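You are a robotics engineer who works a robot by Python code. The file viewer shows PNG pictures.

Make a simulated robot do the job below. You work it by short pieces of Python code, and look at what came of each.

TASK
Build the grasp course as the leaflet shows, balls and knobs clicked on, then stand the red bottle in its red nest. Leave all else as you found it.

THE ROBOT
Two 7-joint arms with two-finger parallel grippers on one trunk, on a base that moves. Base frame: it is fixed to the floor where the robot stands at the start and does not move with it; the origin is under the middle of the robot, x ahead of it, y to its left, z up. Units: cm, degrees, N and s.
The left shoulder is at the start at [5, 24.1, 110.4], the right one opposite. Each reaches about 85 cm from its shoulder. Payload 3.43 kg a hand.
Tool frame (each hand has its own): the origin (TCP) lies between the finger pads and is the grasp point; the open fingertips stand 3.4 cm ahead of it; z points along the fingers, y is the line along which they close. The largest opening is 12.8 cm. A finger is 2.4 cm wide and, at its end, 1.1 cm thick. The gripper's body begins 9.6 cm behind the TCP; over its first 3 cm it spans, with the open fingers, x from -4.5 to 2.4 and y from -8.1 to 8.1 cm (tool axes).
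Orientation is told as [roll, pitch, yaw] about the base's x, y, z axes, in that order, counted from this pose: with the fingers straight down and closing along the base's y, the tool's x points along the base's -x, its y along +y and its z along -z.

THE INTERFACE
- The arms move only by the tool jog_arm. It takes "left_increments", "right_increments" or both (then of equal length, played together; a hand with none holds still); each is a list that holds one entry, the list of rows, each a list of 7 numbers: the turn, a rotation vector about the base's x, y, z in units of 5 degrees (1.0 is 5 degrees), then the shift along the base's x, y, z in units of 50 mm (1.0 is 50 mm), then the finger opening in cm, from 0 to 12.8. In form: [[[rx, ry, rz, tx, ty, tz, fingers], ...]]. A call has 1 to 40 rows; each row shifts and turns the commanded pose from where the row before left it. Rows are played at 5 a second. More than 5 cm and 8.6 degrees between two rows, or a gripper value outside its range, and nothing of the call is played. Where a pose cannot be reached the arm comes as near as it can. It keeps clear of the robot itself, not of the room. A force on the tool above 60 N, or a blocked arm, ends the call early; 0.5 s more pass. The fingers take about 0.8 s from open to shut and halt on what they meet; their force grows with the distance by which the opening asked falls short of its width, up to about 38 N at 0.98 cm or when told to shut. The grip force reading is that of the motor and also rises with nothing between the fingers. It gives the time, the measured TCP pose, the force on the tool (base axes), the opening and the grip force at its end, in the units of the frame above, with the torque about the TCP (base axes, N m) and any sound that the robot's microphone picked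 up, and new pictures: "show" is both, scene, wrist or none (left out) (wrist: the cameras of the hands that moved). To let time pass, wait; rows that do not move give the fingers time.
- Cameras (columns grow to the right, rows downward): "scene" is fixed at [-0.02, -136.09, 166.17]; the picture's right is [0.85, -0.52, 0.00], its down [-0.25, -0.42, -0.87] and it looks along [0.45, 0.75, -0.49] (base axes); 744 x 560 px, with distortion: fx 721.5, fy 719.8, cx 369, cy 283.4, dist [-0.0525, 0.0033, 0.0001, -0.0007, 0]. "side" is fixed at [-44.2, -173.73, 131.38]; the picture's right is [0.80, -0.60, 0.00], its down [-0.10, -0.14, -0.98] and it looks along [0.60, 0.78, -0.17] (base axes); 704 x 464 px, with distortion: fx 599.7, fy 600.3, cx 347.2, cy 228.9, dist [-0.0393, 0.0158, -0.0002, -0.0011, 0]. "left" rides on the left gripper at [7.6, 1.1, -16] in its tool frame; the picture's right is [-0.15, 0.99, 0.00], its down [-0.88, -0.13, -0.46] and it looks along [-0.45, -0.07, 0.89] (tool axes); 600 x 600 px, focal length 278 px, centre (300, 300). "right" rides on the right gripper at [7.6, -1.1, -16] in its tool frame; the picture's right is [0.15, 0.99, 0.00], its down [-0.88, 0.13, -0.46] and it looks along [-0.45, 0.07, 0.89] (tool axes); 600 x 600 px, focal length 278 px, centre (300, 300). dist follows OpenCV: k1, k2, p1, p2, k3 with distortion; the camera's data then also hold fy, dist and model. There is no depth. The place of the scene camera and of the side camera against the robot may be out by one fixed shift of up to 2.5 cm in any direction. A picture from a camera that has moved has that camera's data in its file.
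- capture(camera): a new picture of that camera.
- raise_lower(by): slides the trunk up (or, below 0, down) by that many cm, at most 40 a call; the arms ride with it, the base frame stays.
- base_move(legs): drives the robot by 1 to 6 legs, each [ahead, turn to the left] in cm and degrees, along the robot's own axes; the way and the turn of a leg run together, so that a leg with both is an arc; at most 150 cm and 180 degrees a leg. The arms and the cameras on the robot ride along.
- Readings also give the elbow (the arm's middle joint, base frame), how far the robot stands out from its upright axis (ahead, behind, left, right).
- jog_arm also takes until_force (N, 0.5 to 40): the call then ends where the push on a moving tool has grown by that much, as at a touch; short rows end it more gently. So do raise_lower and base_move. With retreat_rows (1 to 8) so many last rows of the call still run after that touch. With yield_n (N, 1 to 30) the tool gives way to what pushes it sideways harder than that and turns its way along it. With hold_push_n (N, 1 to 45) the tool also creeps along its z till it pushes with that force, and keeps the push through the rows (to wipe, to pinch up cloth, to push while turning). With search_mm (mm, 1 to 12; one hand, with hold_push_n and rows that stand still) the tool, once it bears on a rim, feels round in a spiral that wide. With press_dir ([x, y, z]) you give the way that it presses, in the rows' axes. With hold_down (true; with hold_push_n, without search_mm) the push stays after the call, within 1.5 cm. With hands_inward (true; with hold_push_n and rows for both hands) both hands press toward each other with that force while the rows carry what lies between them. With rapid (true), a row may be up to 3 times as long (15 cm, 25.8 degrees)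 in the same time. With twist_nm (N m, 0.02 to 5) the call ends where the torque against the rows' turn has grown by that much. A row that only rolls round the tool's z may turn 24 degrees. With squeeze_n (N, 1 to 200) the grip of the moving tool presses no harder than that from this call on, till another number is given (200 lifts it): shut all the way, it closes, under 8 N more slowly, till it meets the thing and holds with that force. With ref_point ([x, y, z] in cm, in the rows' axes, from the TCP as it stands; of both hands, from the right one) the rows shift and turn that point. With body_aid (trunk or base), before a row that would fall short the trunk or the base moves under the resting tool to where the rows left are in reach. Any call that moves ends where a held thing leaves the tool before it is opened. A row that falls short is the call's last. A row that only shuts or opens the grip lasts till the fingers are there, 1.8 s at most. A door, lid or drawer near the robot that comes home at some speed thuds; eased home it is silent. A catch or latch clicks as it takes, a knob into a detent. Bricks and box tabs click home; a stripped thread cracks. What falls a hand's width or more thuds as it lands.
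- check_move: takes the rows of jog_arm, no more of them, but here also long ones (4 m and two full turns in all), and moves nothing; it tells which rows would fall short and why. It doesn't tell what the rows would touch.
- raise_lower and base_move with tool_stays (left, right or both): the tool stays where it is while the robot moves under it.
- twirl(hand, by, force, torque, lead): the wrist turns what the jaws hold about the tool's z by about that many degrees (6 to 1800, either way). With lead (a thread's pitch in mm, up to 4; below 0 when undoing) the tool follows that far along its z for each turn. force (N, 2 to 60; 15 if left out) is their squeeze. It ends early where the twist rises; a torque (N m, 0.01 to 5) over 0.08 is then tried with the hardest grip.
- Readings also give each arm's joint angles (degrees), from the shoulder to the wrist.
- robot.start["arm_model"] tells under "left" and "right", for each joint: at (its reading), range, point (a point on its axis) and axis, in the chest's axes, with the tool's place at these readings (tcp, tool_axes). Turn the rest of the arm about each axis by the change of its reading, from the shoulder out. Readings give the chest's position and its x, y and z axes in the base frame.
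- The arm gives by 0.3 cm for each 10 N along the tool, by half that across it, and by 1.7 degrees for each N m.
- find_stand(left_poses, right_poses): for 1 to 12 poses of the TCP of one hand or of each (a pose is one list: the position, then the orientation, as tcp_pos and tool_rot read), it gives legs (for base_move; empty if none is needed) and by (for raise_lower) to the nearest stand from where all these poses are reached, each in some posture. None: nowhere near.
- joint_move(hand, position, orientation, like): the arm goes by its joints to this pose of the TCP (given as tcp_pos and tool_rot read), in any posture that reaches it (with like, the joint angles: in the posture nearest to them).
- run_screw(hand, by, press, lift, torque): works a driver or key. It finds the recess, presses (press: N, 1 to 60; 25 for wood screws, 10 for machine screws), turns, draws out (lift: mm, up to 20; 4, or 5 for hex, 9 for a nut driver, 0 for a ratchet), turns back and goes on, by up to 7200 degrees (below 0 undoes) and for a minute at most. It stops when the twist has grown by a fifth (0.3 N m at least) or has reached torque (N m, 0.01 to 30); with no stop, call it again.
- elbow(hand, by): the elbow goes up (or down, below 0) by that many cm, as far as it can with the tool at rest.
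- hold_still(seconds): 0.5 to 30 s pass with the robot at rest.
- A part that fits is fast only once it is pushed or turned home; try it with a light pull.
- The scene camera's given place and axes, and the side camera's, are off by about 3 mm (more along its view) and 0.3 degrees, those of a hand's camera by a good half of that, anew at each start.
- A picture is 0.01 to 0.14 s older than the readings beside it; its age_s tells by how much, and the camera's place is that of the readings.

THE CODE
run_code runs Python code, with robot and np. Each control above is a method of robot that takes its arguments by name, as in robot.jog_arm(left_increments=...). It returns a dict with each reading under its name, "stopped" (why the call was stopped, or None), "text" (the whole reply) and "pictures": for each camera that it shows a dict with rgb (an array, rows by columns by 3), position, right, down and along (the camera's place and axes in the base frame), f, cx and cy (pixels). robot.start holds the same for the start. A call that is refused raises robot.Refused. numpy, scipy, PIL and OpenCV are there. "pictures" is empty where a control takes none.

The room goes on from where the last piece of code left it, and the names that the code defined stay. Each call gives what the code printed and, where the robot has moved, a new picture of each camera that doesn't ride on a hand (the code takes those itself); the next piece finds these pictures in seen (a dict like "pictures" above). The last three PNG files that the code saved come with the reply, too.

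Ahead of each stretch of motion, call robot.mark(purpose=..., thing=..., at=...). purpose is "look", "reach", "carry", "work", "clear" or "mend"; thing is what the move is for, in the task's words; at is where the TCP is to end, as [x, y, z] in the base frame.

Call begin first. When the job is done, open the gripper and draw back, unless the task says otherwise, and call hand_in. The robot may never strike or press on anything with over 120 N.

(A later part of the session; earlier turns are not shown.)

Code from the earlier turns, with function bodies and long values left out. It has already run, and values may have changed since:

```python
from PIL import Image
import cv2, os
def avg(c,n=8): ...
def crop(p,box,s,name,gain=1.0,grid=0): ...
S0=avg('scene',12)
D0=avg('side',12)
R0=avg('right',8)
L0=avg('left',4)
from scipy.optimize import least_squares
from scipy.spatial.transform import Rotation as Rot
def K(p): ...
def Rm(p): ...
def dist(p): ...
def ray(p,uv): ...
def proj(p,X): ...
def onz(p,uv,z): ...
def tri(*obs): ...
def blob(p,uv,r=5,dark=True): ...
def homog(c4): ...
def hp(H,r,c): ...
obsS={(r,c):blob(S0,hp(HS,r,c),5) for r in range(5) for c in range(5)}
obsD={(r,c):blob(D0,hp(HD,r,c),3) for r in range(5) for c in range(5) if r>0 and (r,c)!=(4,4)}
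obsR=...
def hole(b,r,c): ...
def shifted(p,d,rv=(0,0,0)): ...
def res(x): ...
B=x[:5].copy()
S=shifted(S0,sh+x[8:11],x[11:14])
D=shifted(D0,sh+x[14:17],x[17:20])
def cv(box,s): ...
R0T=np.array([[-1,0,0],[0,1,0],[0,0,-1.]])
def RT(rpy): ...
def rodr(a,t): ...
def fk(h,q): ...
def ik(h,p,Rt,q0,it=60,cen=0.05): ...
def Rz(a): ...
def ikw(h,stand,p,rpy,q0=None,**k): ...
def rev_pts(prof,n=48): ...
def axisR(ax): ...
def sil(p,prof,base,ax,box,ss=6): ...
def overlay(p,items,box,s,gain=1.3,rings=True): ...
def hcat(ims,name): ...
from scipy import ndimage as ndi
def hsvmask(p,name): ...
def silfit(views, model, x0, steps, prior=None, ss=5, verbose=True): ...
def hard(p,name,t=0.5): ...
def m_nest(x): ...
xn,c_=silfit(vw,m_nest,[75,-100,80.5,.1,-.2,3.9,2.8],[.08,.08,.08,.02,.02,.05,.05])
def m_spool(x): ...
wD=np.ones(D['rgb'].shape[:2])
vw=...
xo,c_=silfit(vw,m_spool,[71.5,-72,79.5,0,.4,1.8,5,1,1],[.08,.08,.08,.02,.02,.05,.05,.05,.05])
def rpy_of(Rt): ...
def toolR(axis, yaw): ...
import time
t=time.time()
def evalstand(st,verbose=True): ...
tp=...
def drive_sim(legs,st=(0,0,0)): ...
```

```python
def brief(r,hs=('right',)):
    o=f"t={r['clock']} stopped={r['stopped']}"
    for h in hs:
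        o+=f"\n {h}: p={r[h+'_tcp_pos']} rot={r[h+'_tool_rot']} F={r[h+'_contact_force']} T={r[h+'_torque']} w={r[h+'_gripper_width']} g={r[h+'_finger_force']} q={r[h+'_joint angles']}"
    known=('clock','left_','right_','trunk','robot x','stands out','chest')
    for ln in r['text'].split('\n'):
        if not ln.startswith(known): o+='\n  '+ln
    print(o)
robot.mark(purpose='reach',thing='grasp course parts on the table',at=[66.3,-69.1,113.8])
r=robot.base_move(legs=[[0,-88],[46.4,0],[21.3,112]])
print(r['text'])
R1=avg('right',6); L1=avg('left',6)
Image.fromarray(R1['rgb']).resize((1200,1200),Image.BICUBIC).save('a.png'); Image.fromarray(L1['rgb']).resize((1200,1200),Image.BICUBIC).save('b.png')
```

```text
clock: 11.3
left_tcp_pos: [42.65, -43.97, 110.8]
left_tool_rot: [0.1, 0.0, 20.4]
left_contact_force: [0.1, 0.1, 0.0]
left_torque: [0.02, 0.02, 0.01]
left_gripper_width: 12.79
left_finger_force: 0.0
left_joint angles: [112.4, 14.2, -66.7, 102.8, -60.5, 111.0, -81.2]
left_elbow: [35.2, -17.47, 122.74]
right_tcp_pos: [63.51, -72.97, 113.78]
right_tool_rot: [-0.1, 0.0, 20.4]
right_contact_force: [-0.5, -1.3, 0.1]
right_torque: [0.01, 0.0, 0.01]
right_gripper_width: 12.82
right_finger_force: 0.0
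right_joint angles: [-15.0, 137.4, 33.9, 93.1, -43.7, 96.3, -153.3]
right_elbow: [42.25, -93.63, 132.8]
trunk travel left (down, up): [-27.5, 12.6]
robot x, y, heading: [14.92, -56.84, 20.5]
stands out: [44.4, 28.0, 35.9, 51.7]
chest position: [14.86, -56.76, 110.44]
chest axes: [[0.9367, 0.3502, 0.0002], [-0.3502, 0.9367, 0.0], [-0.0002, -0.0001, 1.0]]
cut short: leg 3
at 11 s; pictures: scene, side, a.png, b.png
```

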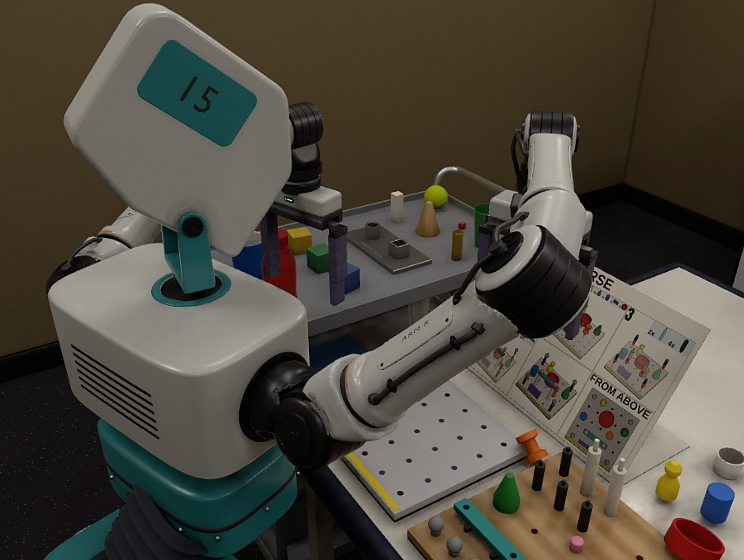

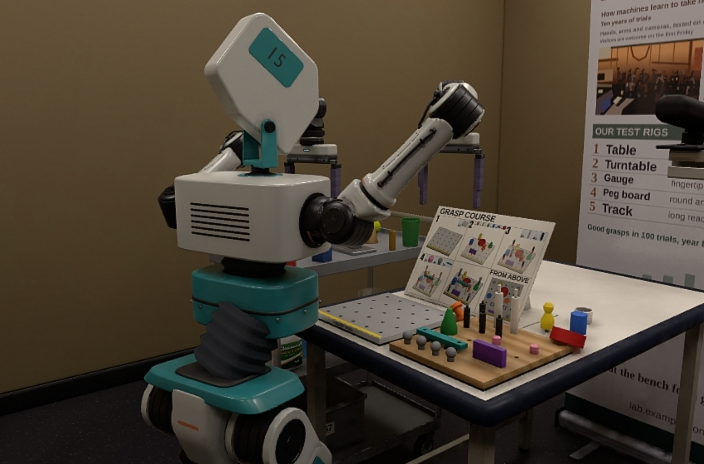

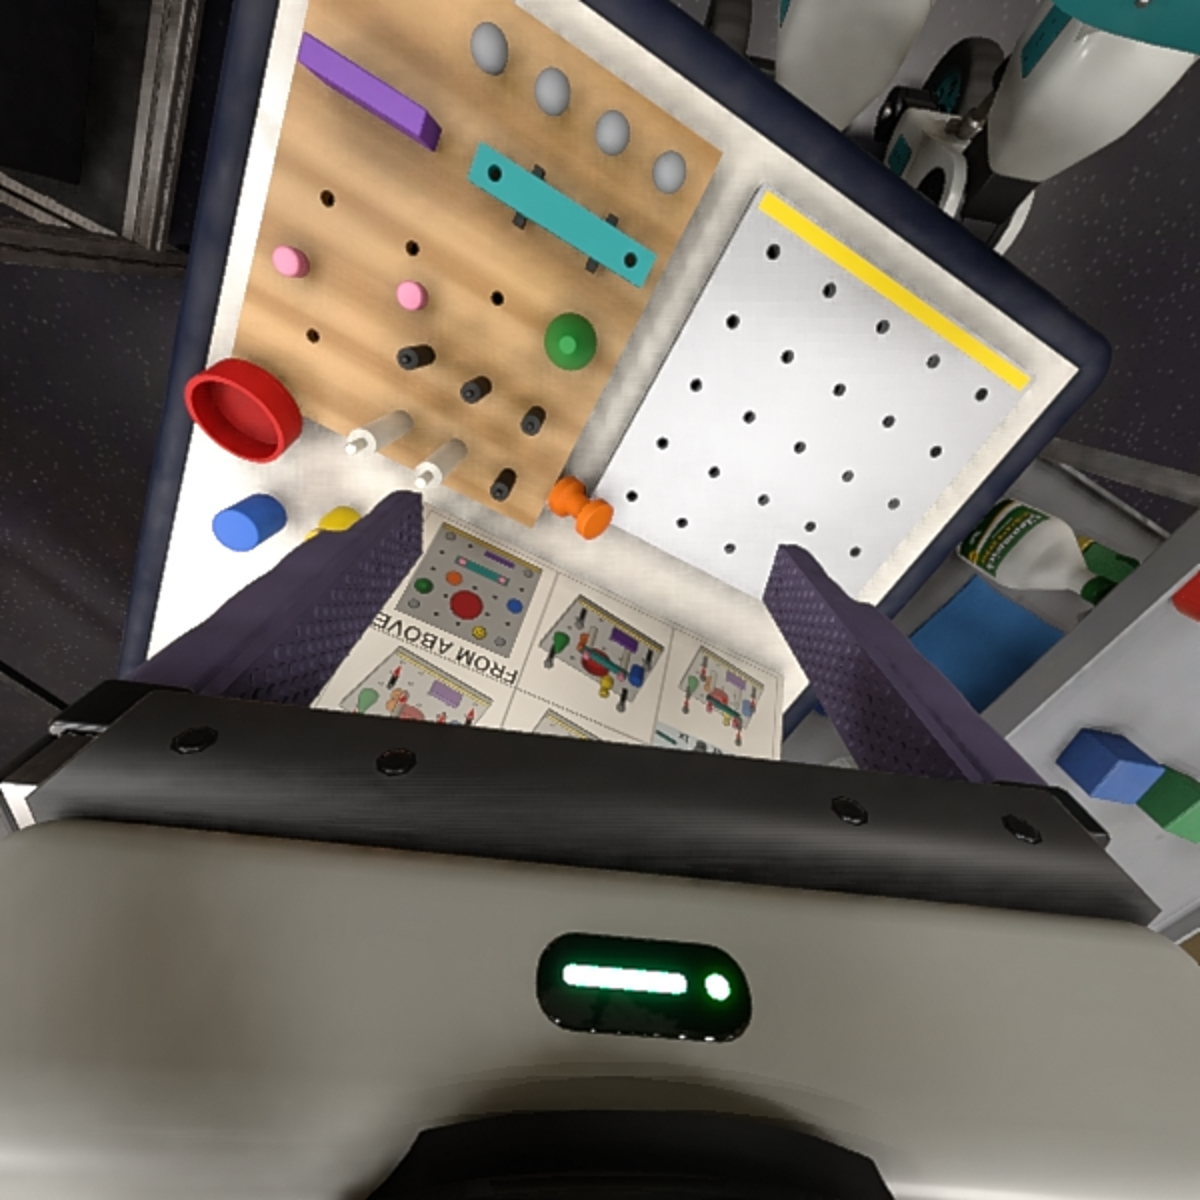

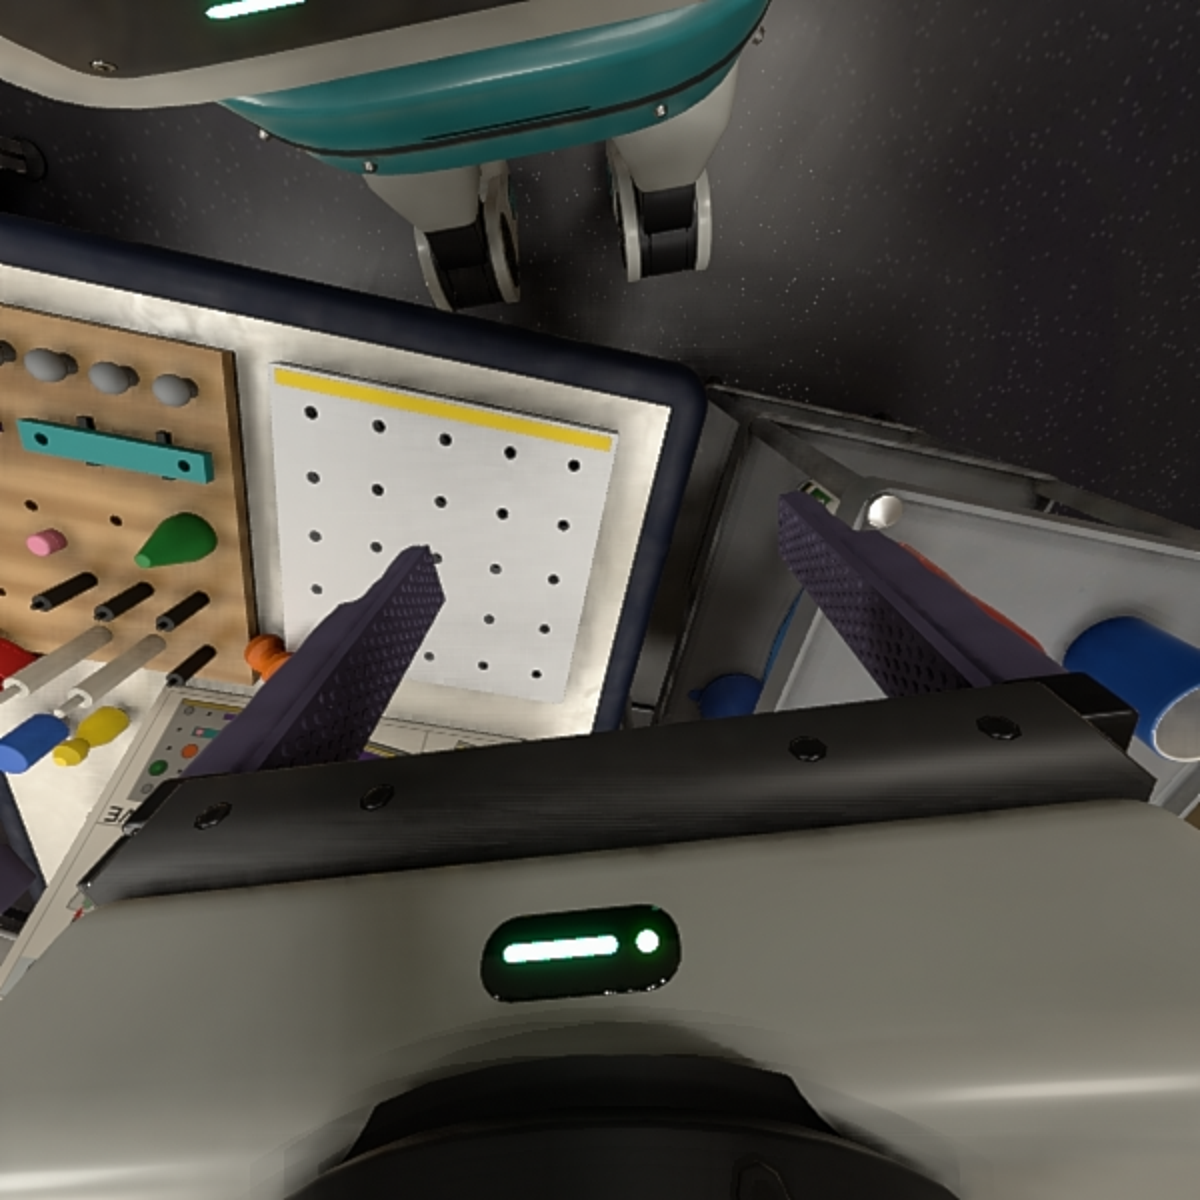

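```python
print(r['stopped'], [k for k in r if not k.startswith(('left','right'))])
def holes_in(p,b,skip=(),rad=None,tol=3.0):
    ob={}
    for rr_ in range(5):
        for cc in range(5):
            if (rr_,cc) in skip: continue
            X=hole(b,rr_,cc); u=proj(p,X); dep=(X-p['position'])@p['along']
            if dep<3: continue
            pr=0.45*p['f']/dep; rd=int(np.ceil(pr*1.35+2)) if rad is None else rad
            if not(rd+6<u[0]<p['rgb'].shape[1]-rd-7 and rd+6<u[1]<p['rgb'].shape[0]-rd-7): continue
            try: v=blob(p,u,rd)
            except Exception: continue
            if not np.all(np.isfinite(v)) or np.linalg.norm(v-u)>tol+pr*.5: continue
            x0,y0=int(round(v[0])),int(round(v[1])); w=p['rgb'][y0-rd:y0+rd+1,x0-rd:x0+rd+1].astype(float)
            bd=np.vstack([w[0],w[-1],w[:,0],w[:,-1]]); g=bd.mean(1)
            if g.min()<0.72*np.median(g) or np.median(g)<90 or (bd.max(1)-bd.min(1)).max()>45: continue
            if w.mean(2).min()>0.75*np.median(g): continue
            ob[(rr_,cc)]=v
    return ob
views=[('right',R0,obsR),('right',R1,holes_in(R1,B)),('left',L1,holes_in(L1,B)),('left',L0,holes_in(L0,B,rad=4))]
print([len(v[2]) for v in views])
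def mount(p,m):
    # m: shift and turn in the camera's own axes
    Rc=Rm(p); return shifted(p,Rc.T@m[:3],Rc.T@m[3:6])
def bundle(views,x0=None):
    n=len(views)
    def res(x):
        b=x[:5]; sh=x[5:8]
        S=shifted(S0,sh+x[8:11],x[11:14]); D=shifted(D0,sh+x[14:17],x[17:20]); M={'right':x[20:26],'left':x[26:32]}
        o=[]
        L=[(S,obsS),(D,obsD)]+[(shifted(mount(p,M[h]),x[32+6*i:35+6*i],x[35+6*i:38+6*i]),ob) for i,(h,p,ob) in enumerate(views)]
        for P_,ob in L:
            ks=list(ob); o.append(((np.atleast_2d(proj(P_,[hole(b,*k) for k in ks]))-np.array([ob[k] for k in ks]))/0.25).ravel())
        o+= [sh/1.5,x[8:11]/.3,x[11:14]/.3,x[14:17]/.3,x[17:20]/.3,x[20:32]/.18,x[32:]/np.tile([.06,.06,.06,.07,.07,.07],n)]
        return np.concatenate(o)
    xi=np.zeros(32+6*n); xi[:5]=B
    if x0 is not None: xi[:32]=x0[:32]
    s=least_squares(res,xi,loss='soft_l1')
    return s
s=bundle(views); x=s.x
sd=np.sqrt(np.diag(np.linalg.inv(s.jac.T@s.jac)))
np.set_printoptions(precision=3)
print(x[:5],sd[:5]); print(x[20:26],sd[20:26]); print(x[26:32]); print(x[32:].reshape(-1,6)); print(np.sqrt(np.mean(s.fun**2)))
np.set_printoptions(precision=2)
crop(R1,(255,220,325,290),10,'a.png',1.0,10)
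crop(R1,(80,165,200,290),8,'b.png',1.0,10)
```

```text
None ['stopped', 'text', 'clock', 'trunk travel left (down, up)', 'robot x, y, heading', 'stands out', 'chest position', 'chest axes', 'cut short', 'pictures']
[14, 23, 19, 13]
[ 57.315 -56.222  79.949   0.637   5.401] [0.153 0.156 0.205 0.096 0.012]
[0.076 0.003 0.155 0.002 0.089 0.04 ] [0.155 0.145 0.201 0.113 0.091 0.098]
[-0.108  0.014 -0.163  0.164  0.033  0.015]
[[-0.025 -0.002 -0.019  0.027  0.042 -0.01 ]
 [ 0.024  0.021  0.007  0.001 -0.042  0.01 ]
 [-0.021 -0.029  0.014 -0.025  0.029 -0.018]
 [ 0.023  0.008 -0.001  0.021 -0.016  0.018]]
0.3858780608758196
at 11 s; pictures: a.png, b.png
```

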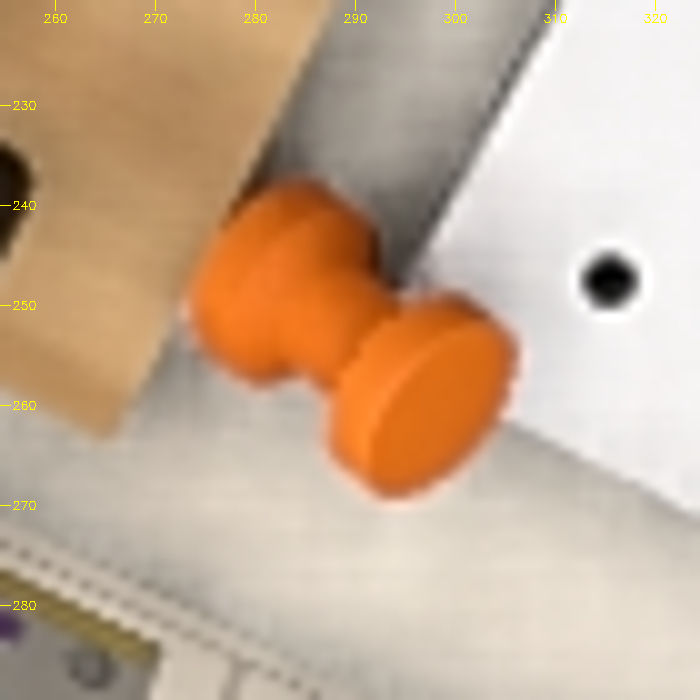

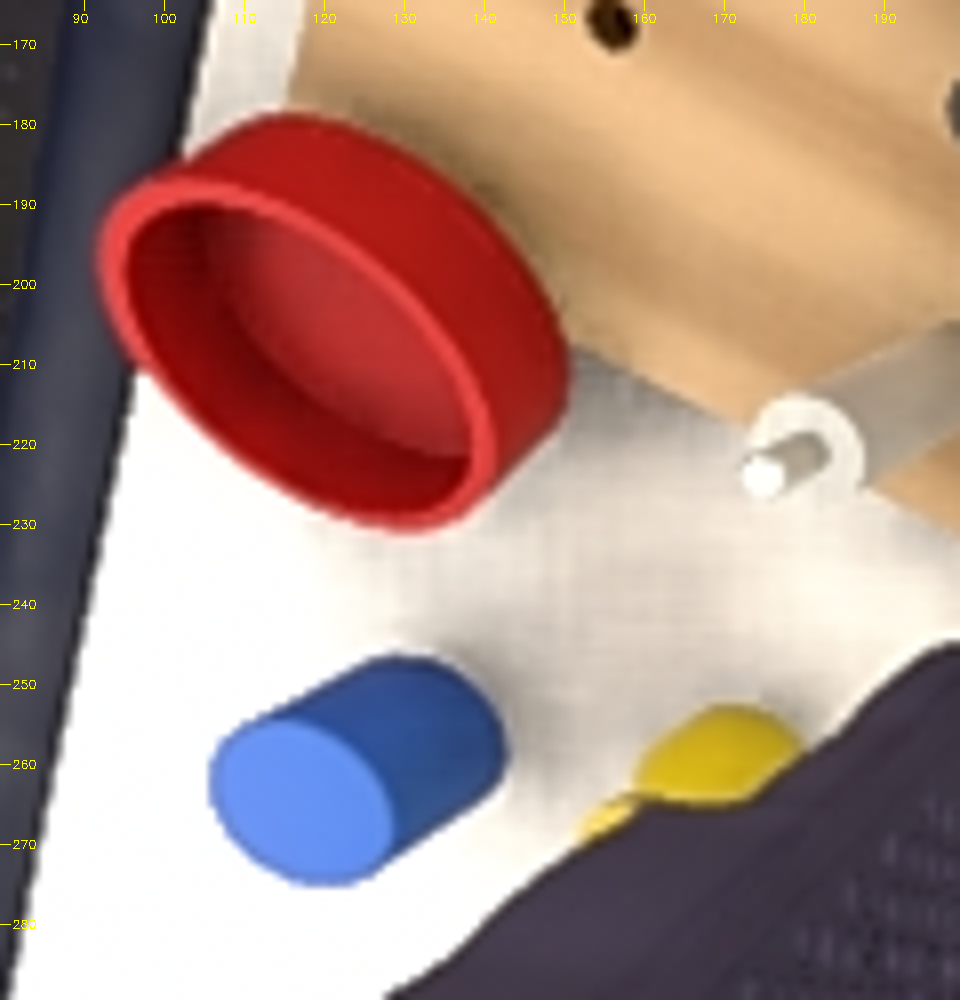

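```python
def setcal(s):
    global B,S,D,MNT,XB
    x=s.x; XB=x.copy(); B=x[:5].copy(); sh=x[5:8]
    S=shifted(S0,sh+x[8:11],x[11:14]); D=shifted(D0,sh+x[14:17],x[17:20]); MNT={'right':x[20:26].copy(),'left':x[26:32].copy()}
    return [shifted(mount(p,MNT[h]),x[32+6*i:35+6*i],x[35+6*i:38+6*i]) for i,(h,p,ob) in enumerate(views)]
V=setcal(s); Ra,Rb,Lb,La=V
def pj(p,X):
    if 'dist' in p: return proj(p,X)
    c=(X-p['position'])@Rm(p).T; return c[...,:2]/c[...,2:]*p['f']+[p['cx'],p['cy']]
def hulls(p,prof,base,ax):
    Rax=axisR(ax); rg=np.array(rev_pts(prof,60)); u=pj(p,(rg@Rax.T+base).reshape(-1,3)).reshape(len(prof),-1,2)
    return [cv2.convexHull(np.vstack([a_,b_]).astype(np.float32))[:,0].astype(float) for a_,b_ in zip(u[:-1],u[1:])],u
def sdpoly(h,pts):
    e=np.roll(h,-1,0)-h; L=np.linalg.norm(e,axis=1); ok=L>1e-4; n=np.c_[e[ok,1],-e[ok,0]]/L[ok,None]; h2=h[ok]
    if ((h2.mean(0)-h2)*n).sum()>0: n=-n
    dd=pts@n.T-(h2*n).sum(1); i=dd.argmax(1); return dd[np.arange(len(pts)),i],n[i]
def sdun(hs,pts):
    a_=[sdpoly(h,pts) for h in hs]; dd=np.array([q[0] for q in a_]); i=dd.argmin(0); j=np.arange(len(pts))
    return dd[i,j],np.array([q[1] for q in a_])[i,j]
def resample(h,step=1.5):
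    hh=np.vstack([h,h[:1]]); sarc=np.r_[0,np.cumsum(np.linalg.norm(np.diff(hh,axis=0),axis=1))]; t=np.arange(0,sarc[-1],step)
    return np.c_[np.interp(t,sarc,hh[:,0]),np.interp(t,sarc,hh[:,1])]
def edges(p,pts,nrm,w,ming=8):
    if '_f' not in p: p['_f']=ndi.gaussian_filter(p['rgb'].astype(np.float32),(0.5,0.5,0))
    t=np.arange(-w-.5,w+.51,.25); xy=pts[:,None]+nrm[:,None]*t[None,:,None]
    pr=np.stack([ndi.map_coordinates(p['_f'][...,k],[xy[...,1],xy[...,0]],order=1,mode='nearest') for k in range(3)],-1)
    g=np.linalg.norm(pr[:,4:]-pr[:,:-4],axis=2); tt=t[2:-2]
    i=(g*np.exp(-.5*(tt/(w*1.0))**2)).argmax(1); j=np.arange(len(pts)); gm=g[j,i]
    ww=np.clip(g-0.6*gm[:,None],0,None)*(np.abs(tt[None]-tt[i][:,None])<=1.25)
    off=(ww*tt).sum(1)/(ww.sum(1)+1e-9)
    H_,W_=p['rgb'].shape[:2]
    ok=(gm>ming)&(i>0)&(i<len(tt)-1)&(pts[:,0]>2)&(pts[:,1]>2)&(pts[:,0]<W_-3)&(pts[:,1]<H_-3)
    return pts+nrm*off[:,None],ok
def efit(vs,model,x0,sig,ws=(3,2,1.5,1.5),ringidx=(-1,),show=None,zoom=7,fs=0.35):
    # vs: list of (picture, keep(pts)->bool or None)
    x0=np.array(x0,float); sig=np.array(sig,float); x=x0.copy()
    for w in ws:
        E=[]
        for p,keep in vs:
            prof,base,ax=model(x); hs,u=hulls(p,prof,base,ax)
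            pts=np.vstack([resample(h) for h in hs]); dd,n=sdun(hs,pts); k=dd>-0.05; pts,n=pts[k],n[k]
            e_,ok=edges(p,pts,n,w)
            if keep is not None: ok&=keep(pts)
            L=[(None,e_[ok])]
            for ri in ringidx:
                cen=np.array(base)+axisR(ax)[:,2]*prof[ri][0]
                if (p['position']-cen)@axisR(ax)[:,2]<0.25*np.linalg.norm(p['position']-cen): continue
                h=cv2.convexHull(u[ri].astype(np.float32))[:,0].astype(float); pts=resample(h); pts=pts[sdun(hs,pts)[0]<-1.5]
                if len(pts):
                    e_,ok=edges(p,pts,sdpoly(h,pts)[1],min(w,2))
                    if keep is not None: ok&=keep(pts)
                    L.append((ri,e_[ok]))
            E.append(L)
        def res(x):
            prof,base,ax=model(x); o=[]
            for (p,_),L in zip(vs,E):
                hs,u=hulls(p,prof,base,ax)
                for ri,e_ in L:
                    if len(e_): o.append(sdun(hs,e_)[0] if ri is None else sdpoly(cv2.convexHull(u[ri].astype(np.float32))[:,0].astype(float),e_)[0])
            return np.concatenate(o)/fs
        def res2(x):
            r_=res(x); return np.r_[np.sign(r_)*np.sqrt(np.log1p(r_**2))*0.5,(x-x0)/sig]
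        def jac(x): return np.array([(res2(x+h_)-res2(x-h_))/(2*h_.sum()) for h_ in np.diag(np.minimum(sig*.1,.004))]).T
        so=least_squares(res2,x,jac=jac,max_nfev=12,x_scale=sig); x=so.x
    sdv=np.sqrt(np.diag(np.linalg.inv(so.jac.T@so.jac))); r_=res(x)*fs
    if show:
        ims=[]
        for (p,_),L in zip(vs,E):
            hs,u=hulls(p,*model(x)); uu=u.reshape(-1,2); box=(int(uu[:,0].min()-8),int(uu[:,1].min()-8),int(uu[:,0].max()+9),int(uu[:,1].max()+9))
            z_=max(2,min(zoom,int(700/max(box[2]-box[0],box[3]-box[1]))))
            im=overlay(p,[model(x)],box,z_,1.2)
            for ri,e_ in L:
                for q in e_: cv2.circle(im,tuple(np.round((q-box[:2]+.5)*z_-.5).astype(int)),1,(255,0,255),-1)
            ims.append(im)
        hcat(ims,show)
    print(' fit',np.round(x,3).tolist(),'sd',np.round(sdv,3).tolist(),'n',len(r_),'med',np.median(np.abs(r_)).round(2))
    return x
def m_spool(x): return [(0,x[5]),(x[7],x[5]),(x[7]+x[9],x[8]),(x[6]-x[7]-x[9],x[8]),(x[6]-x[7],x[5]),(x[6],x[5])],x[:3],[x[3],x[4],1]
xo=efit([(S,None),(Rb,None),(D,lambda q:(q[:,0]<462)&(q[:,1]<319)&((q[:,1]<306)|(q[:,0]>454))),(La,lambda q:q[:,1]>423)],m_spool,[71.1,-72.6,79.6,0,1.25,1.8,5,1.0,1.05,.4],[.5,.5,.5,.2,.2,.2,.3,.3,.2,.3],show='a.png')
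xn=efit([(S,None),(Rb,None),(D,None)],m_nest,[77,-99,79.9,.34,-.04,3.9,2.8],[.5,.5,.5,.1,.1,.2,.3],show='b.png')
def m_cyl(x): return [(0,x[5]),(x[6],x[5])],x[:3],[x[3],x[4],1]
xb=efit([(S,None),(Rb,None),(D,lambda q:q[:,1]<329),(Lb,None)],m_cyl,[86.3,-96.2,79.2,0,0,1.95,5.1],[.5,.5,.5,.03,.03,.2,.3],show='c.png')
```

```text
fit [71.218, -72.46, 79.457, -0.028, 1.215, 1.862, 4.793, 1.002, 1.089, 0.416] sd [0.027, 0.032, 0.031, 0.012, 0.023, 0.015, 0.038, 0.046, 0.028, 0.076] n 264 med 0.14
 fit [76.82, -98.992, 79.628, 0.428, 0.011, 3.929, 2.914] sd [0.022, 0.018, 0.031, 0.005, 0.006, 0.014, 0.026] n 330 med 0.15
 fit [86.519, -96.097, 79.147, -0.004, -0.001, 1.941, 4.986] sd [0.03, 0.022, 0.037, 0.009, 0.006, 0.011, 0.046] n 289 med 0.17
at 11 s; pictures: a.png, b.png, c.png
```

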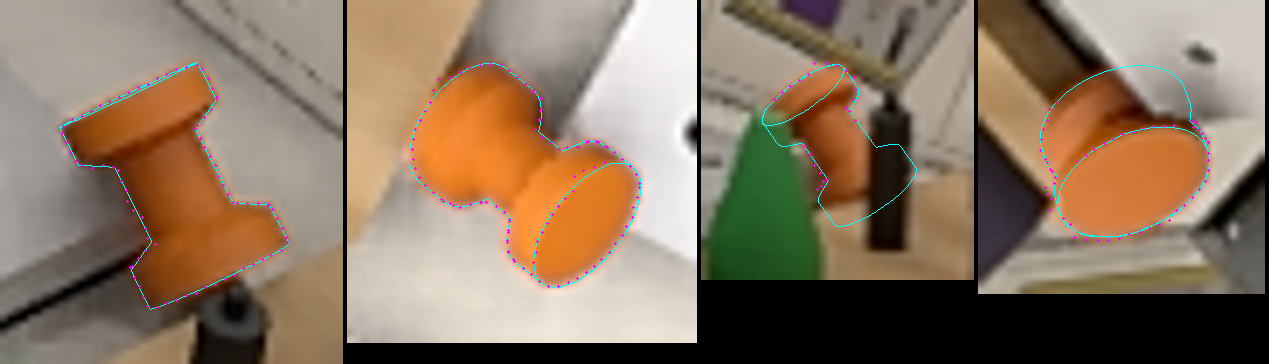

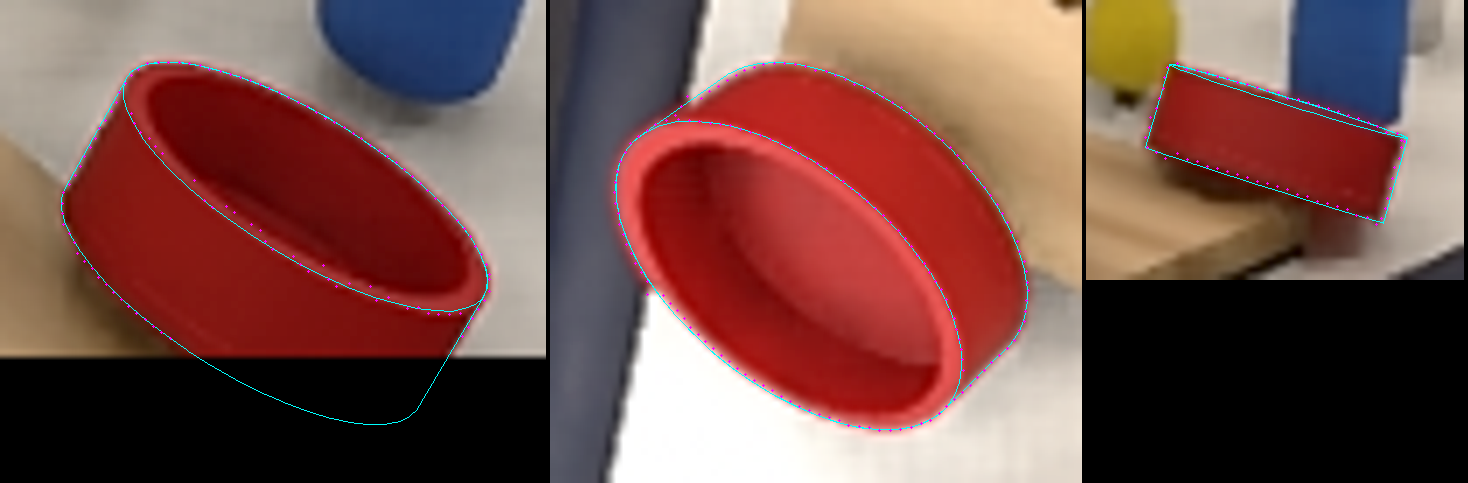

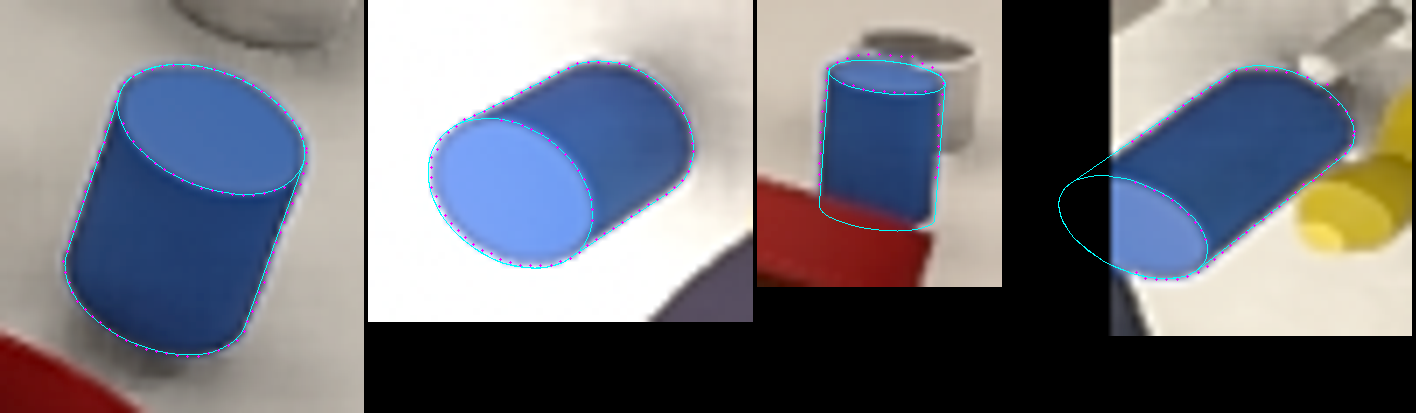

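```python
def m_yel(x): return [(0,x[5]),(x[6],x[7]),(x[8],x[9]),(x[10],x[11]),(x[12],x[13])],x[:3],[x[3],x[4],1]
xy_=efit([(S,None),(D,lambda q:(q[:,0]<551)|(q[:,1]<324)),(Lb,None)],m_yel,[83.8,-89.1,79.15,0,0,1.7,2.3,1.6,4.0,.85,5.6,1.3,6.7,.6],[.5,.5,.1,.01,.01,.2,.5,.2,.5,.2,.5,.2,.4,.2],show='a.png')
def m_grn(x): return [(0,x[5]),(x[6],x[7]),(x[8],x[9])],x[:3],[x[3],x[4],1]
xg=efit([(S,None),(D,None),(Lb,None),(Rb,None),(Ra,None)],m_grn,[59.55,-77.7,80.05,0,0,2.1,1.6,2.0,6.1,.6],[.5,.5,.3,.01,.01,.2,.5,.2,.4,.2],show='b.png')
crop(R1,(130,0,370,260),5,'c.png',1.0,20)
```

```text
fit [83.771, -89.118, 79.194, -0.003, -0.001, 1.685, 2.184, 1.664, 3.814, 0.867, 5.658, 1.328, 6.594, 0.58] sd [0.031, 0.022, 0.045, 0.007, 0.006, 0.033, 0.121, 0.034, 0.129, 0.049, 0.075, 0.026, 0.058, 0.036] n 234 med 0.15
 fit [59.543, -77.691, 80.011, -0.001, 0.001, 2.065, 1.351, 2.068, 6.118, 0.58] sd [0.014, 0.014, 0.037, 0.004, 0.004, 0.021, 0.088, 0.013, 0.047, 0.014] n 431 med 0.09
at 11 s; pictures: a.png, b.png, c.png
```

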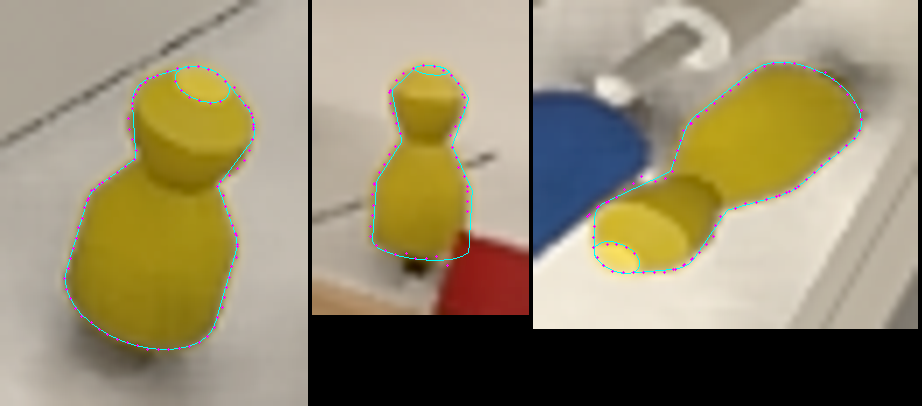

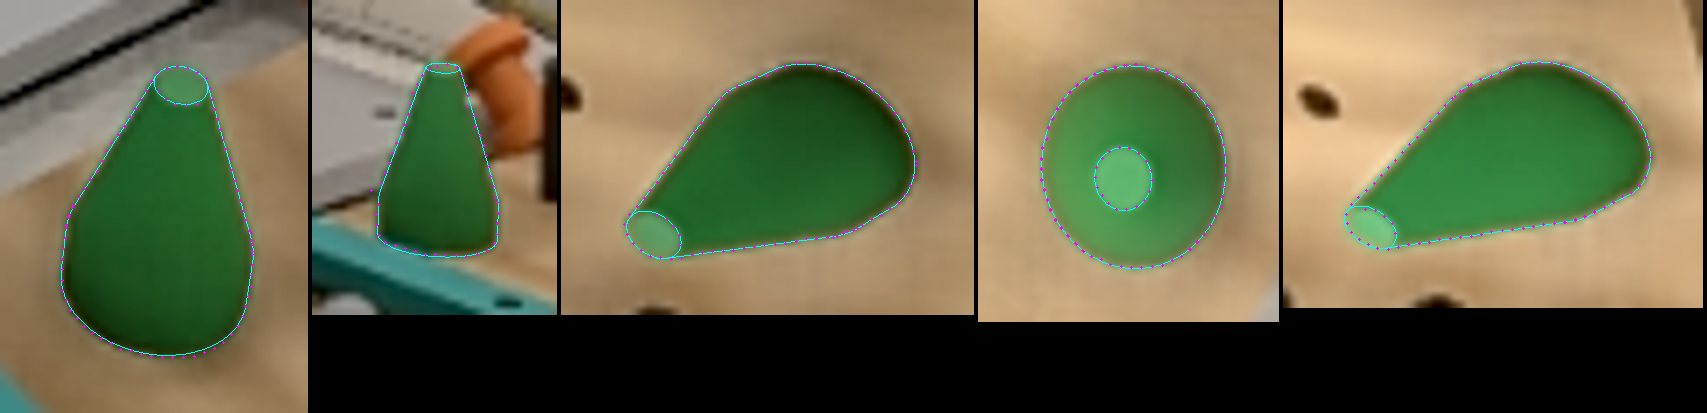

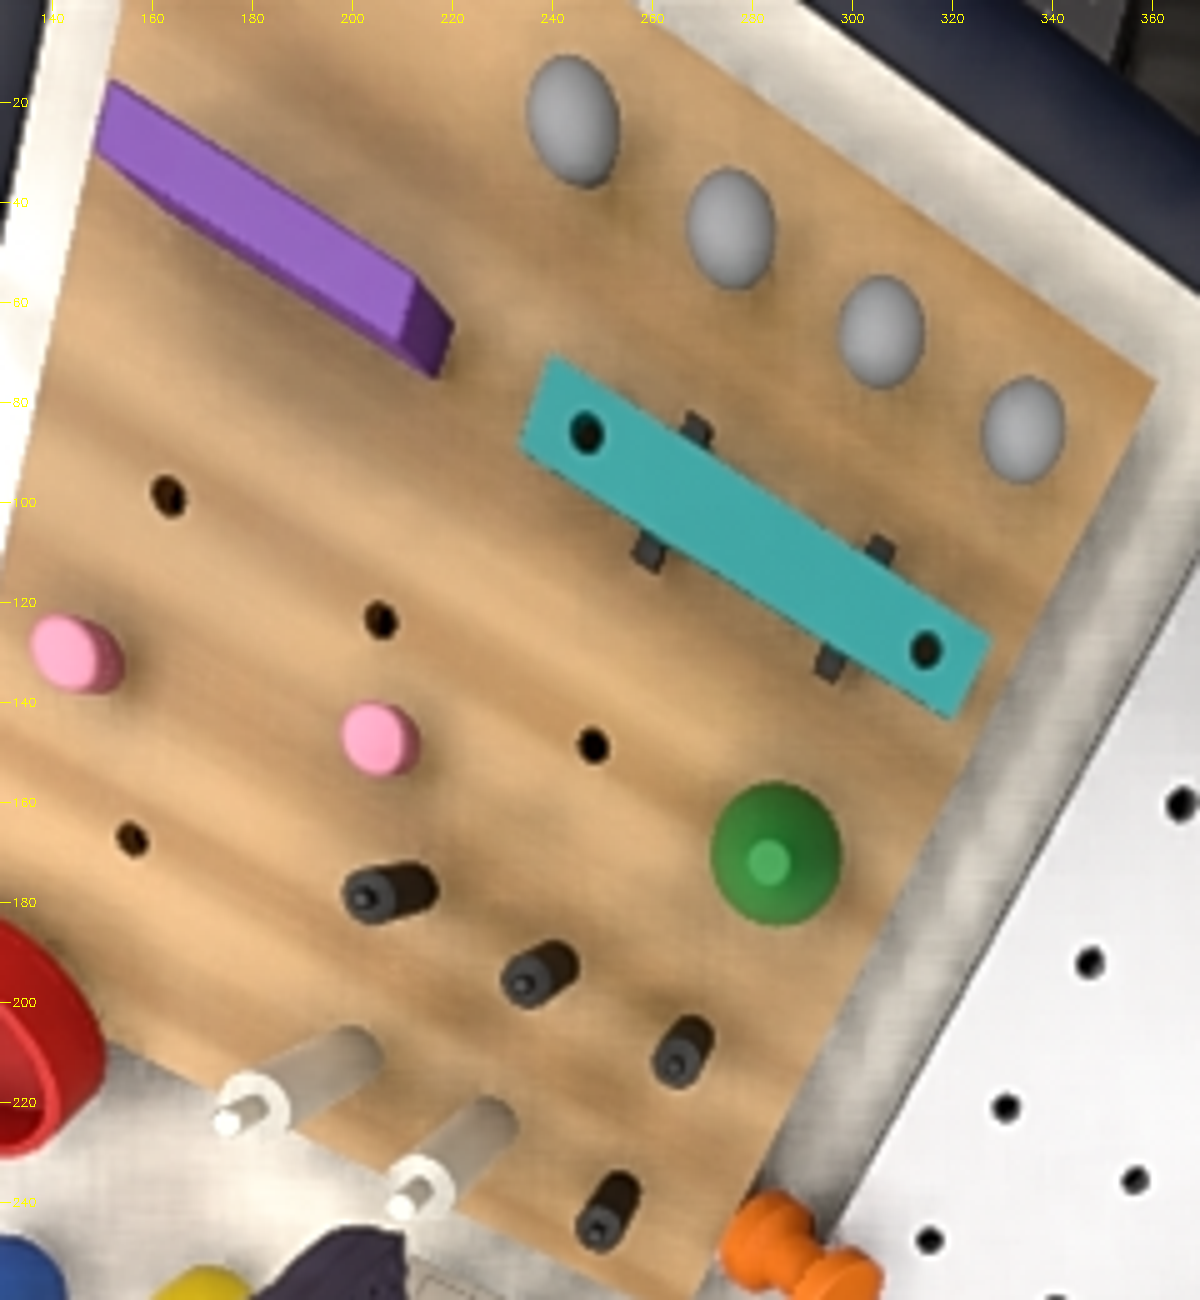

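```python
from scipy.spatial.transform import Slerp
LAST=r
GR={'left':12.8,'right':12.8}
def pose(h,r=None):
    r=LAST if r is None else r
    return np.array(r[h+'_tcp_pos'],float),RT(r[h+'_tool_rot'])
def mkrows(start,wps,v=3.5,w=6.5,blend=4.0,acc=1.2,n=None,gv=3.0):
    # start=(p,R,g); wps=[(p,R or None,g or None)...]; smooth path with rounded corners and eased ends
    Ps=[np.array(start[0],float)];Rs=[start[1]];Gs=[start[2]]
    for q in wps:
        Ps.append(np.array(q[0],float)); Rs.append(Rs[-1] if q[1] is None else q[1]); Gs.append(Gs[-1] if q[2] is None else q[2])
    Ps=np.array(Ps); RR=Rot.from_matrix(np.array(Rs)); m=len(Ps)
    seg=np.array([max(np.linalg.norm(Ps[i+1]-Ps[i]),np.degrees((RR[i+1]*RR[i].inv()).magnitude())*v/w,1e-3) for i in range(m-1)])
    sk=np.r_[0,np.cumsum(seg)]; sl=Slerp(sk,RR)
    bl=np.broadcast_to(blend,(max(m-2,0),))
    def lin(s_): return np.array([np.interp(s_,sk,Ps[:,k]) for k in range(3)])
    def at(s_):
        s_=min(max(s_,0),sk[-1]); p=lin(s_); Rq=sl(s_)
        for i in range(1,m-1):
            b_=min(bl[i-1],seg[i-1]*(.5 if i>1 else .9),seg[i]*(.5 if i<m-2 else .9))
            if b_>1e-3 and abs(s_-sk[i])<b_:
                t=(s_-sk[i]+b_)/(2*b_); p=(1-t)**2*lin(sk[i]-b_)+2*t*(1-t)*Ps[i]+t*t*lin(sk[i]+b_)
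                A_=sl(sk[i]-b_+t*b_); B_=sl(min(sk[i]+t*b_,sk[-1])); Rq=Rot.from_rotvec((B_*A_.inv()).as_rotvec()*t)*A_
        return p,Rq,np.interp(s_,sk,Gs)
    L=sk[-1]; vp=min(v,np.sqrt(L*acc)); ta=vp/acc; T=L/vp+ta
    N=max(1,int(np.ceil(T))) if n is None else n
    def sof(t):
        if t<ta: return .5*acc*t*t
        if t>T-ta: return L-.5*acc*(T-t)**2
        return .5*acc*ta*ta+vp*(t-ta)
    rows=[];pp,Rp,_=at(0);tr=[]
    for k in range(1,N+1):
        p,Rq,g=at(sof(T*k/N))
        rows.append([*(np.degrees((Rq*Rp.inv()).as_rotvec())/5),*((p-pp)/5),float(np.clip(g,0,12.8))]); pp,Rp=p,Rq; tr.append((p,Rq.as_matrix()))
    return [[float(x_) for x_ in q] for q in rows],tr
def plan(h,wps,start=None,**k):
    p,Rq=pose(h) if start is None else start
    return mkrows((p,Rq,GR[h]),wps,**k)[0]
def jog(right=None,left=None,quiet=False,**k):
    global LAST
    a_={}
    if right is not None: a_['right_increments']=[right]
    if left is not None: a_['left_increments']=[left]
    r=robot.jog_arm(**a_,**k); LAST=r
    if right is not None: GR['right']=right[-1][6]
    if left is not None: GR['left']=left[-1][6]
    if not quiet: brief(r,[h for h,q in (('right',right),('left',left)) if q is not None])
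    return r
def check(right=None,left=None):
    a_={}
    if right is not None: a_['right_increments']=[right]
    if left is not None: a_['left_increments']=[left]
    print(len(right or left),'rows:',robot.check_move(**a_)['text'])
def unit(v): v=np.array(v,float); return v/np.linalg.norm(v)
axo=unit([xo[3],xo[4],1]); Ro=toolR(axo,-90)
up=-Ro[:,0]; print(Ro,up)
Go=xo[:3]+axo*(0.3+3.4)+up*0.3
pre=Go+axo*6
rr_=plan('right',[(Go+axo*12+[0,-2,4],Rot.from_rotvec([np.radians(12),0,0]).as_matrix()@Ro,7.0),(pre,Ro,5.6)],blend=6)
ll_=plan('left',[([34,-22,111],RT([0,0,5]),None)],n=min(len(rr_),14)); ll_+= [[0,0,0,0,0,0,12.8]]*(len(rr_)-len(ll_))
check(rr_,ll_)
print(Go,pre,rpy_of(Ro))
check(plan('right',[(Go+axo*12+[0,-2,4],Rot.from_rotvec([np.radians(12),0,0]).as_matrix()@Ro,7.0),(Go,Ro,5.6),(Go+[0,2,8],Ro,None),(hole(B,2,3)+[0,0,4],RT([0,0,-90]),None)]))
```

```text
[[ 0.01  1.    0.02]
 [ 0.64  0.01 -0.77]
 [-0.77  0.02 -0.64]] [-0.01 -0.64  0.77]
23 rows: right hand would fall short: row 15, 16, 17, 18, 19, 20, 21, 22 (row 15: joint 1, 2 at its end (1 is at the shoulder); short by 1.1 cm and 5.0 degrees; another posture of the arm reaches the last pose; with body_aid the robot looks for a place from which the rows are in reach)
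[ 71.15 -69.79  82.04] [ 71.04 -65.16  85.85] [  1.62 -50.53 -90.77]
35 rows: right hand would fall short: row 15, 16, 17, 18, 19, 20, 23 (row 15: joint 1, 2 at its end (1 is at the shoulder); short by 0.9 cm and 4.0 degrees; another posture of the arm reaches the last pose; with body_aid the robot looks for a place from which the rows are in reach)
at 11 s; pictures: scene, side
```

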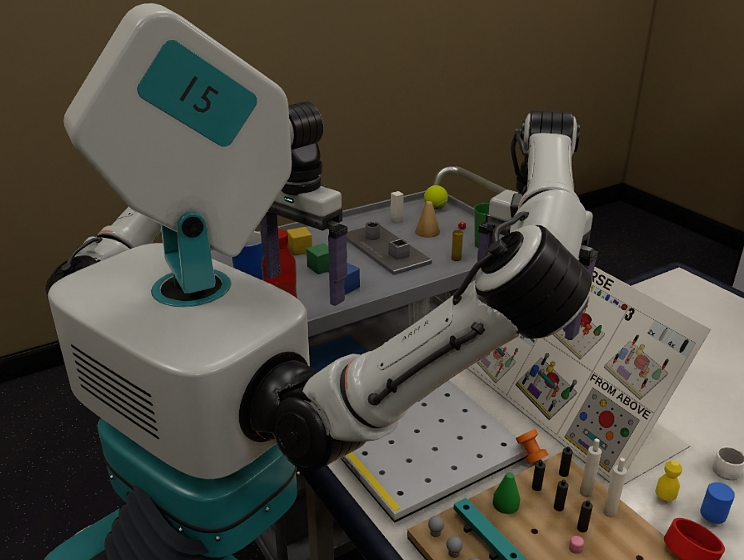

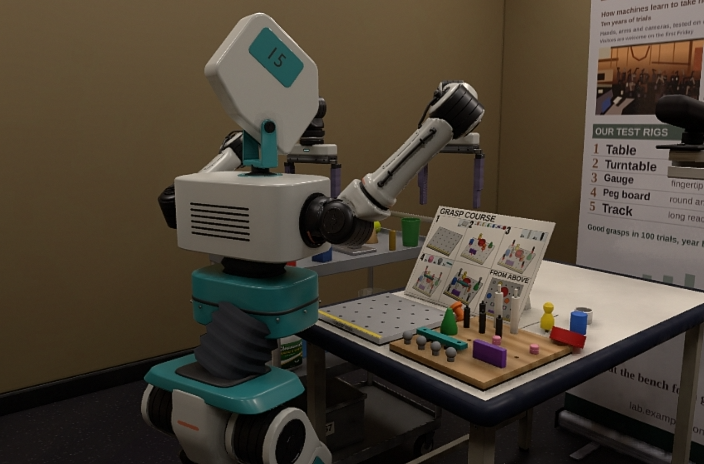

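```python
for uv in [(85,0),(80,122),(60,122),(0,85),(0,130)]:
    print(uv,[onz(Rb,uv,z).round(0) for z in (0,20,50,80,100)])
print('caster',onz(Lb,(17,80),4))
crop(R1,(0,0,150,380),3,'a.png',2.2,20); crop(L1,(0,40,100,140),6,'b.png',2.2,20)
ST=(14.9,-56.8,20.5,110.4)
def fkw(h,q,st):
    p,Rq,pts,_=fk(h,q); Rb_=Rz(st[2]); o=np.array([st[0],st[1],st[3]]); return Rb_@p+o,Rb_@Rq,pts@Rb_.T+o
q0=np.array(LAST['right_joint angles'])
for tgt,tilt in [([68,-66,100],30),([69,-65,98],38)]:
    Rt=Rot.from_rotvec([np.radians(50.5-tilt),0,0]).as_matrix()@Ro
    q1,e_,mg,pts=ikw('right',ST,tgt,rpy_of(Rt),np.array([110,35,-110,85,-80,100,-14.]))
    print(q1,e_,mg,pts[3])
    for t in np.linspace(0,1,7):
        p,Rq,pts=fkw('right',q0+(q1-q0)*t,ST); print('  ',p.round(0),Rq[:,2],'elbow',pts[3].round(0),'wrist',pts[5].round(0))
```

```text
(85, 0) [array([  50., -163.,    0.]), array([  51., -149.,   20.]), array([  53., -129.,   50.]), array([  54., -109.,   80.]), array([ 55., -96., 100.])]
(80, 122) [array([  88., -158.,    0.]), array([  83., -146.,   20.]), array([  76., -127.,   50.]), array([  69., -108.,   80.]), array([ 64., -95., 100.])]
(60, 122) [array([  91., -165.,    0.]), array([  86., -151.,   20.]), array([  78., -131.,   50.]), array([  70., -110.,   80.]), array([ 65., -97., 100.])]
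(0, 85) [array([  90., -186.,    0.]), array([  85., -169.,   20.]), array([  77., -144.,   50.]), array([  69., -119.,   80.]), array([  64., -102.,  100.])]
(0, 130) [array([ 106., -185.,    0.]), array([  98., -169.,   20.]), array([  87., -143.,   50.]), array([  76., -118.,   80.]), array([  68., -101.,  100.])]
caster [  31.76 -148.87    4.  ]
[ 123.63   27.42 -121.67   86.88  -71.21  106.47  -21.85] 5.4138120012515626e-14 8.529566187824813 [ 55.12 -81.14 125.21]
   [ 63. -73. 114.] [ 0.  0. -1.] elbow [ 42. -94. 133.] wrist [ 63. -73. 138.]
   [ 64. -87. 111.] [ 0.    0.22 -0.98] elbow [  37. -103.  126.] wrist [ 64. -92. 134.]
   [ 64. -89. 102.] [-0.11  0.44 -0.89] elbow [  38. -107.  116.] wrist [ 66. -99. 123.]
   [ 64. -81.  95.] [-0.3   0.51 -0.81] elbow [  44. -104.  108.] wrist [ 71. -93. 114.]
   [ 64. -71.  92.] [-0.45  0.32 -0.84] elbow [ 52. -98. 108.] wrist [ 74. -79. 112.]
   [ 64. -65.  94.] [-0.34 -0.07 -0.94] elbow [ 57. -89. 114.] wrist [ 72. -64. 116.]
   [ 68. -66. 100.] [ 0.02 -0.5  -0.87] elbow [ 55. -81. 125.] wrist [ 68. -54. 120.]
[ 119.57   19.62 -125.31   80.35  -72.57  108.37  -22.59] 5.1880208291446986e-14 6.629110174735416 [ 55.91 -76.68 124.08]
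   [ 63. -73. 114.] [ 0.  0. -1.] elbow [ 42. -94. 133.] wrist [ 63. -73. 138.]
   [ 64. -87. 110.] [-0.02  0.24 -0.97] elbow [  38. -103.  125.] wrist [ 65. -93. 133.]
   [ 64. -89. 100.] [-0.15  0.46 -0.87] elbow [  39. -107.  115.] wrist [  67. -100.  121.]
   [ 64. -80.  92.] [-0.38  0.51 -0.78] elbow [  45. -103.  107.] wrist [ 73. -92. 110.]
   [ 63. -70.  89.] [-0.53  0.26 -0.81] elbow [ 53. -96. 106.] wrist [ 76. -76. 108.]
   [ 64. -64.  90.] [-0.39 -0.18 -0.9 ] elbow [ 58. -86. 113.] wrist [ 73. -60. 112.]
   [ 69. -65.  98.] [ 0.02 -0.62 -0.79] elbow [ 56. -77. 124.] wrist [ 69. -50. 117.]
at 11 s; pictures: a.png, b.png
```

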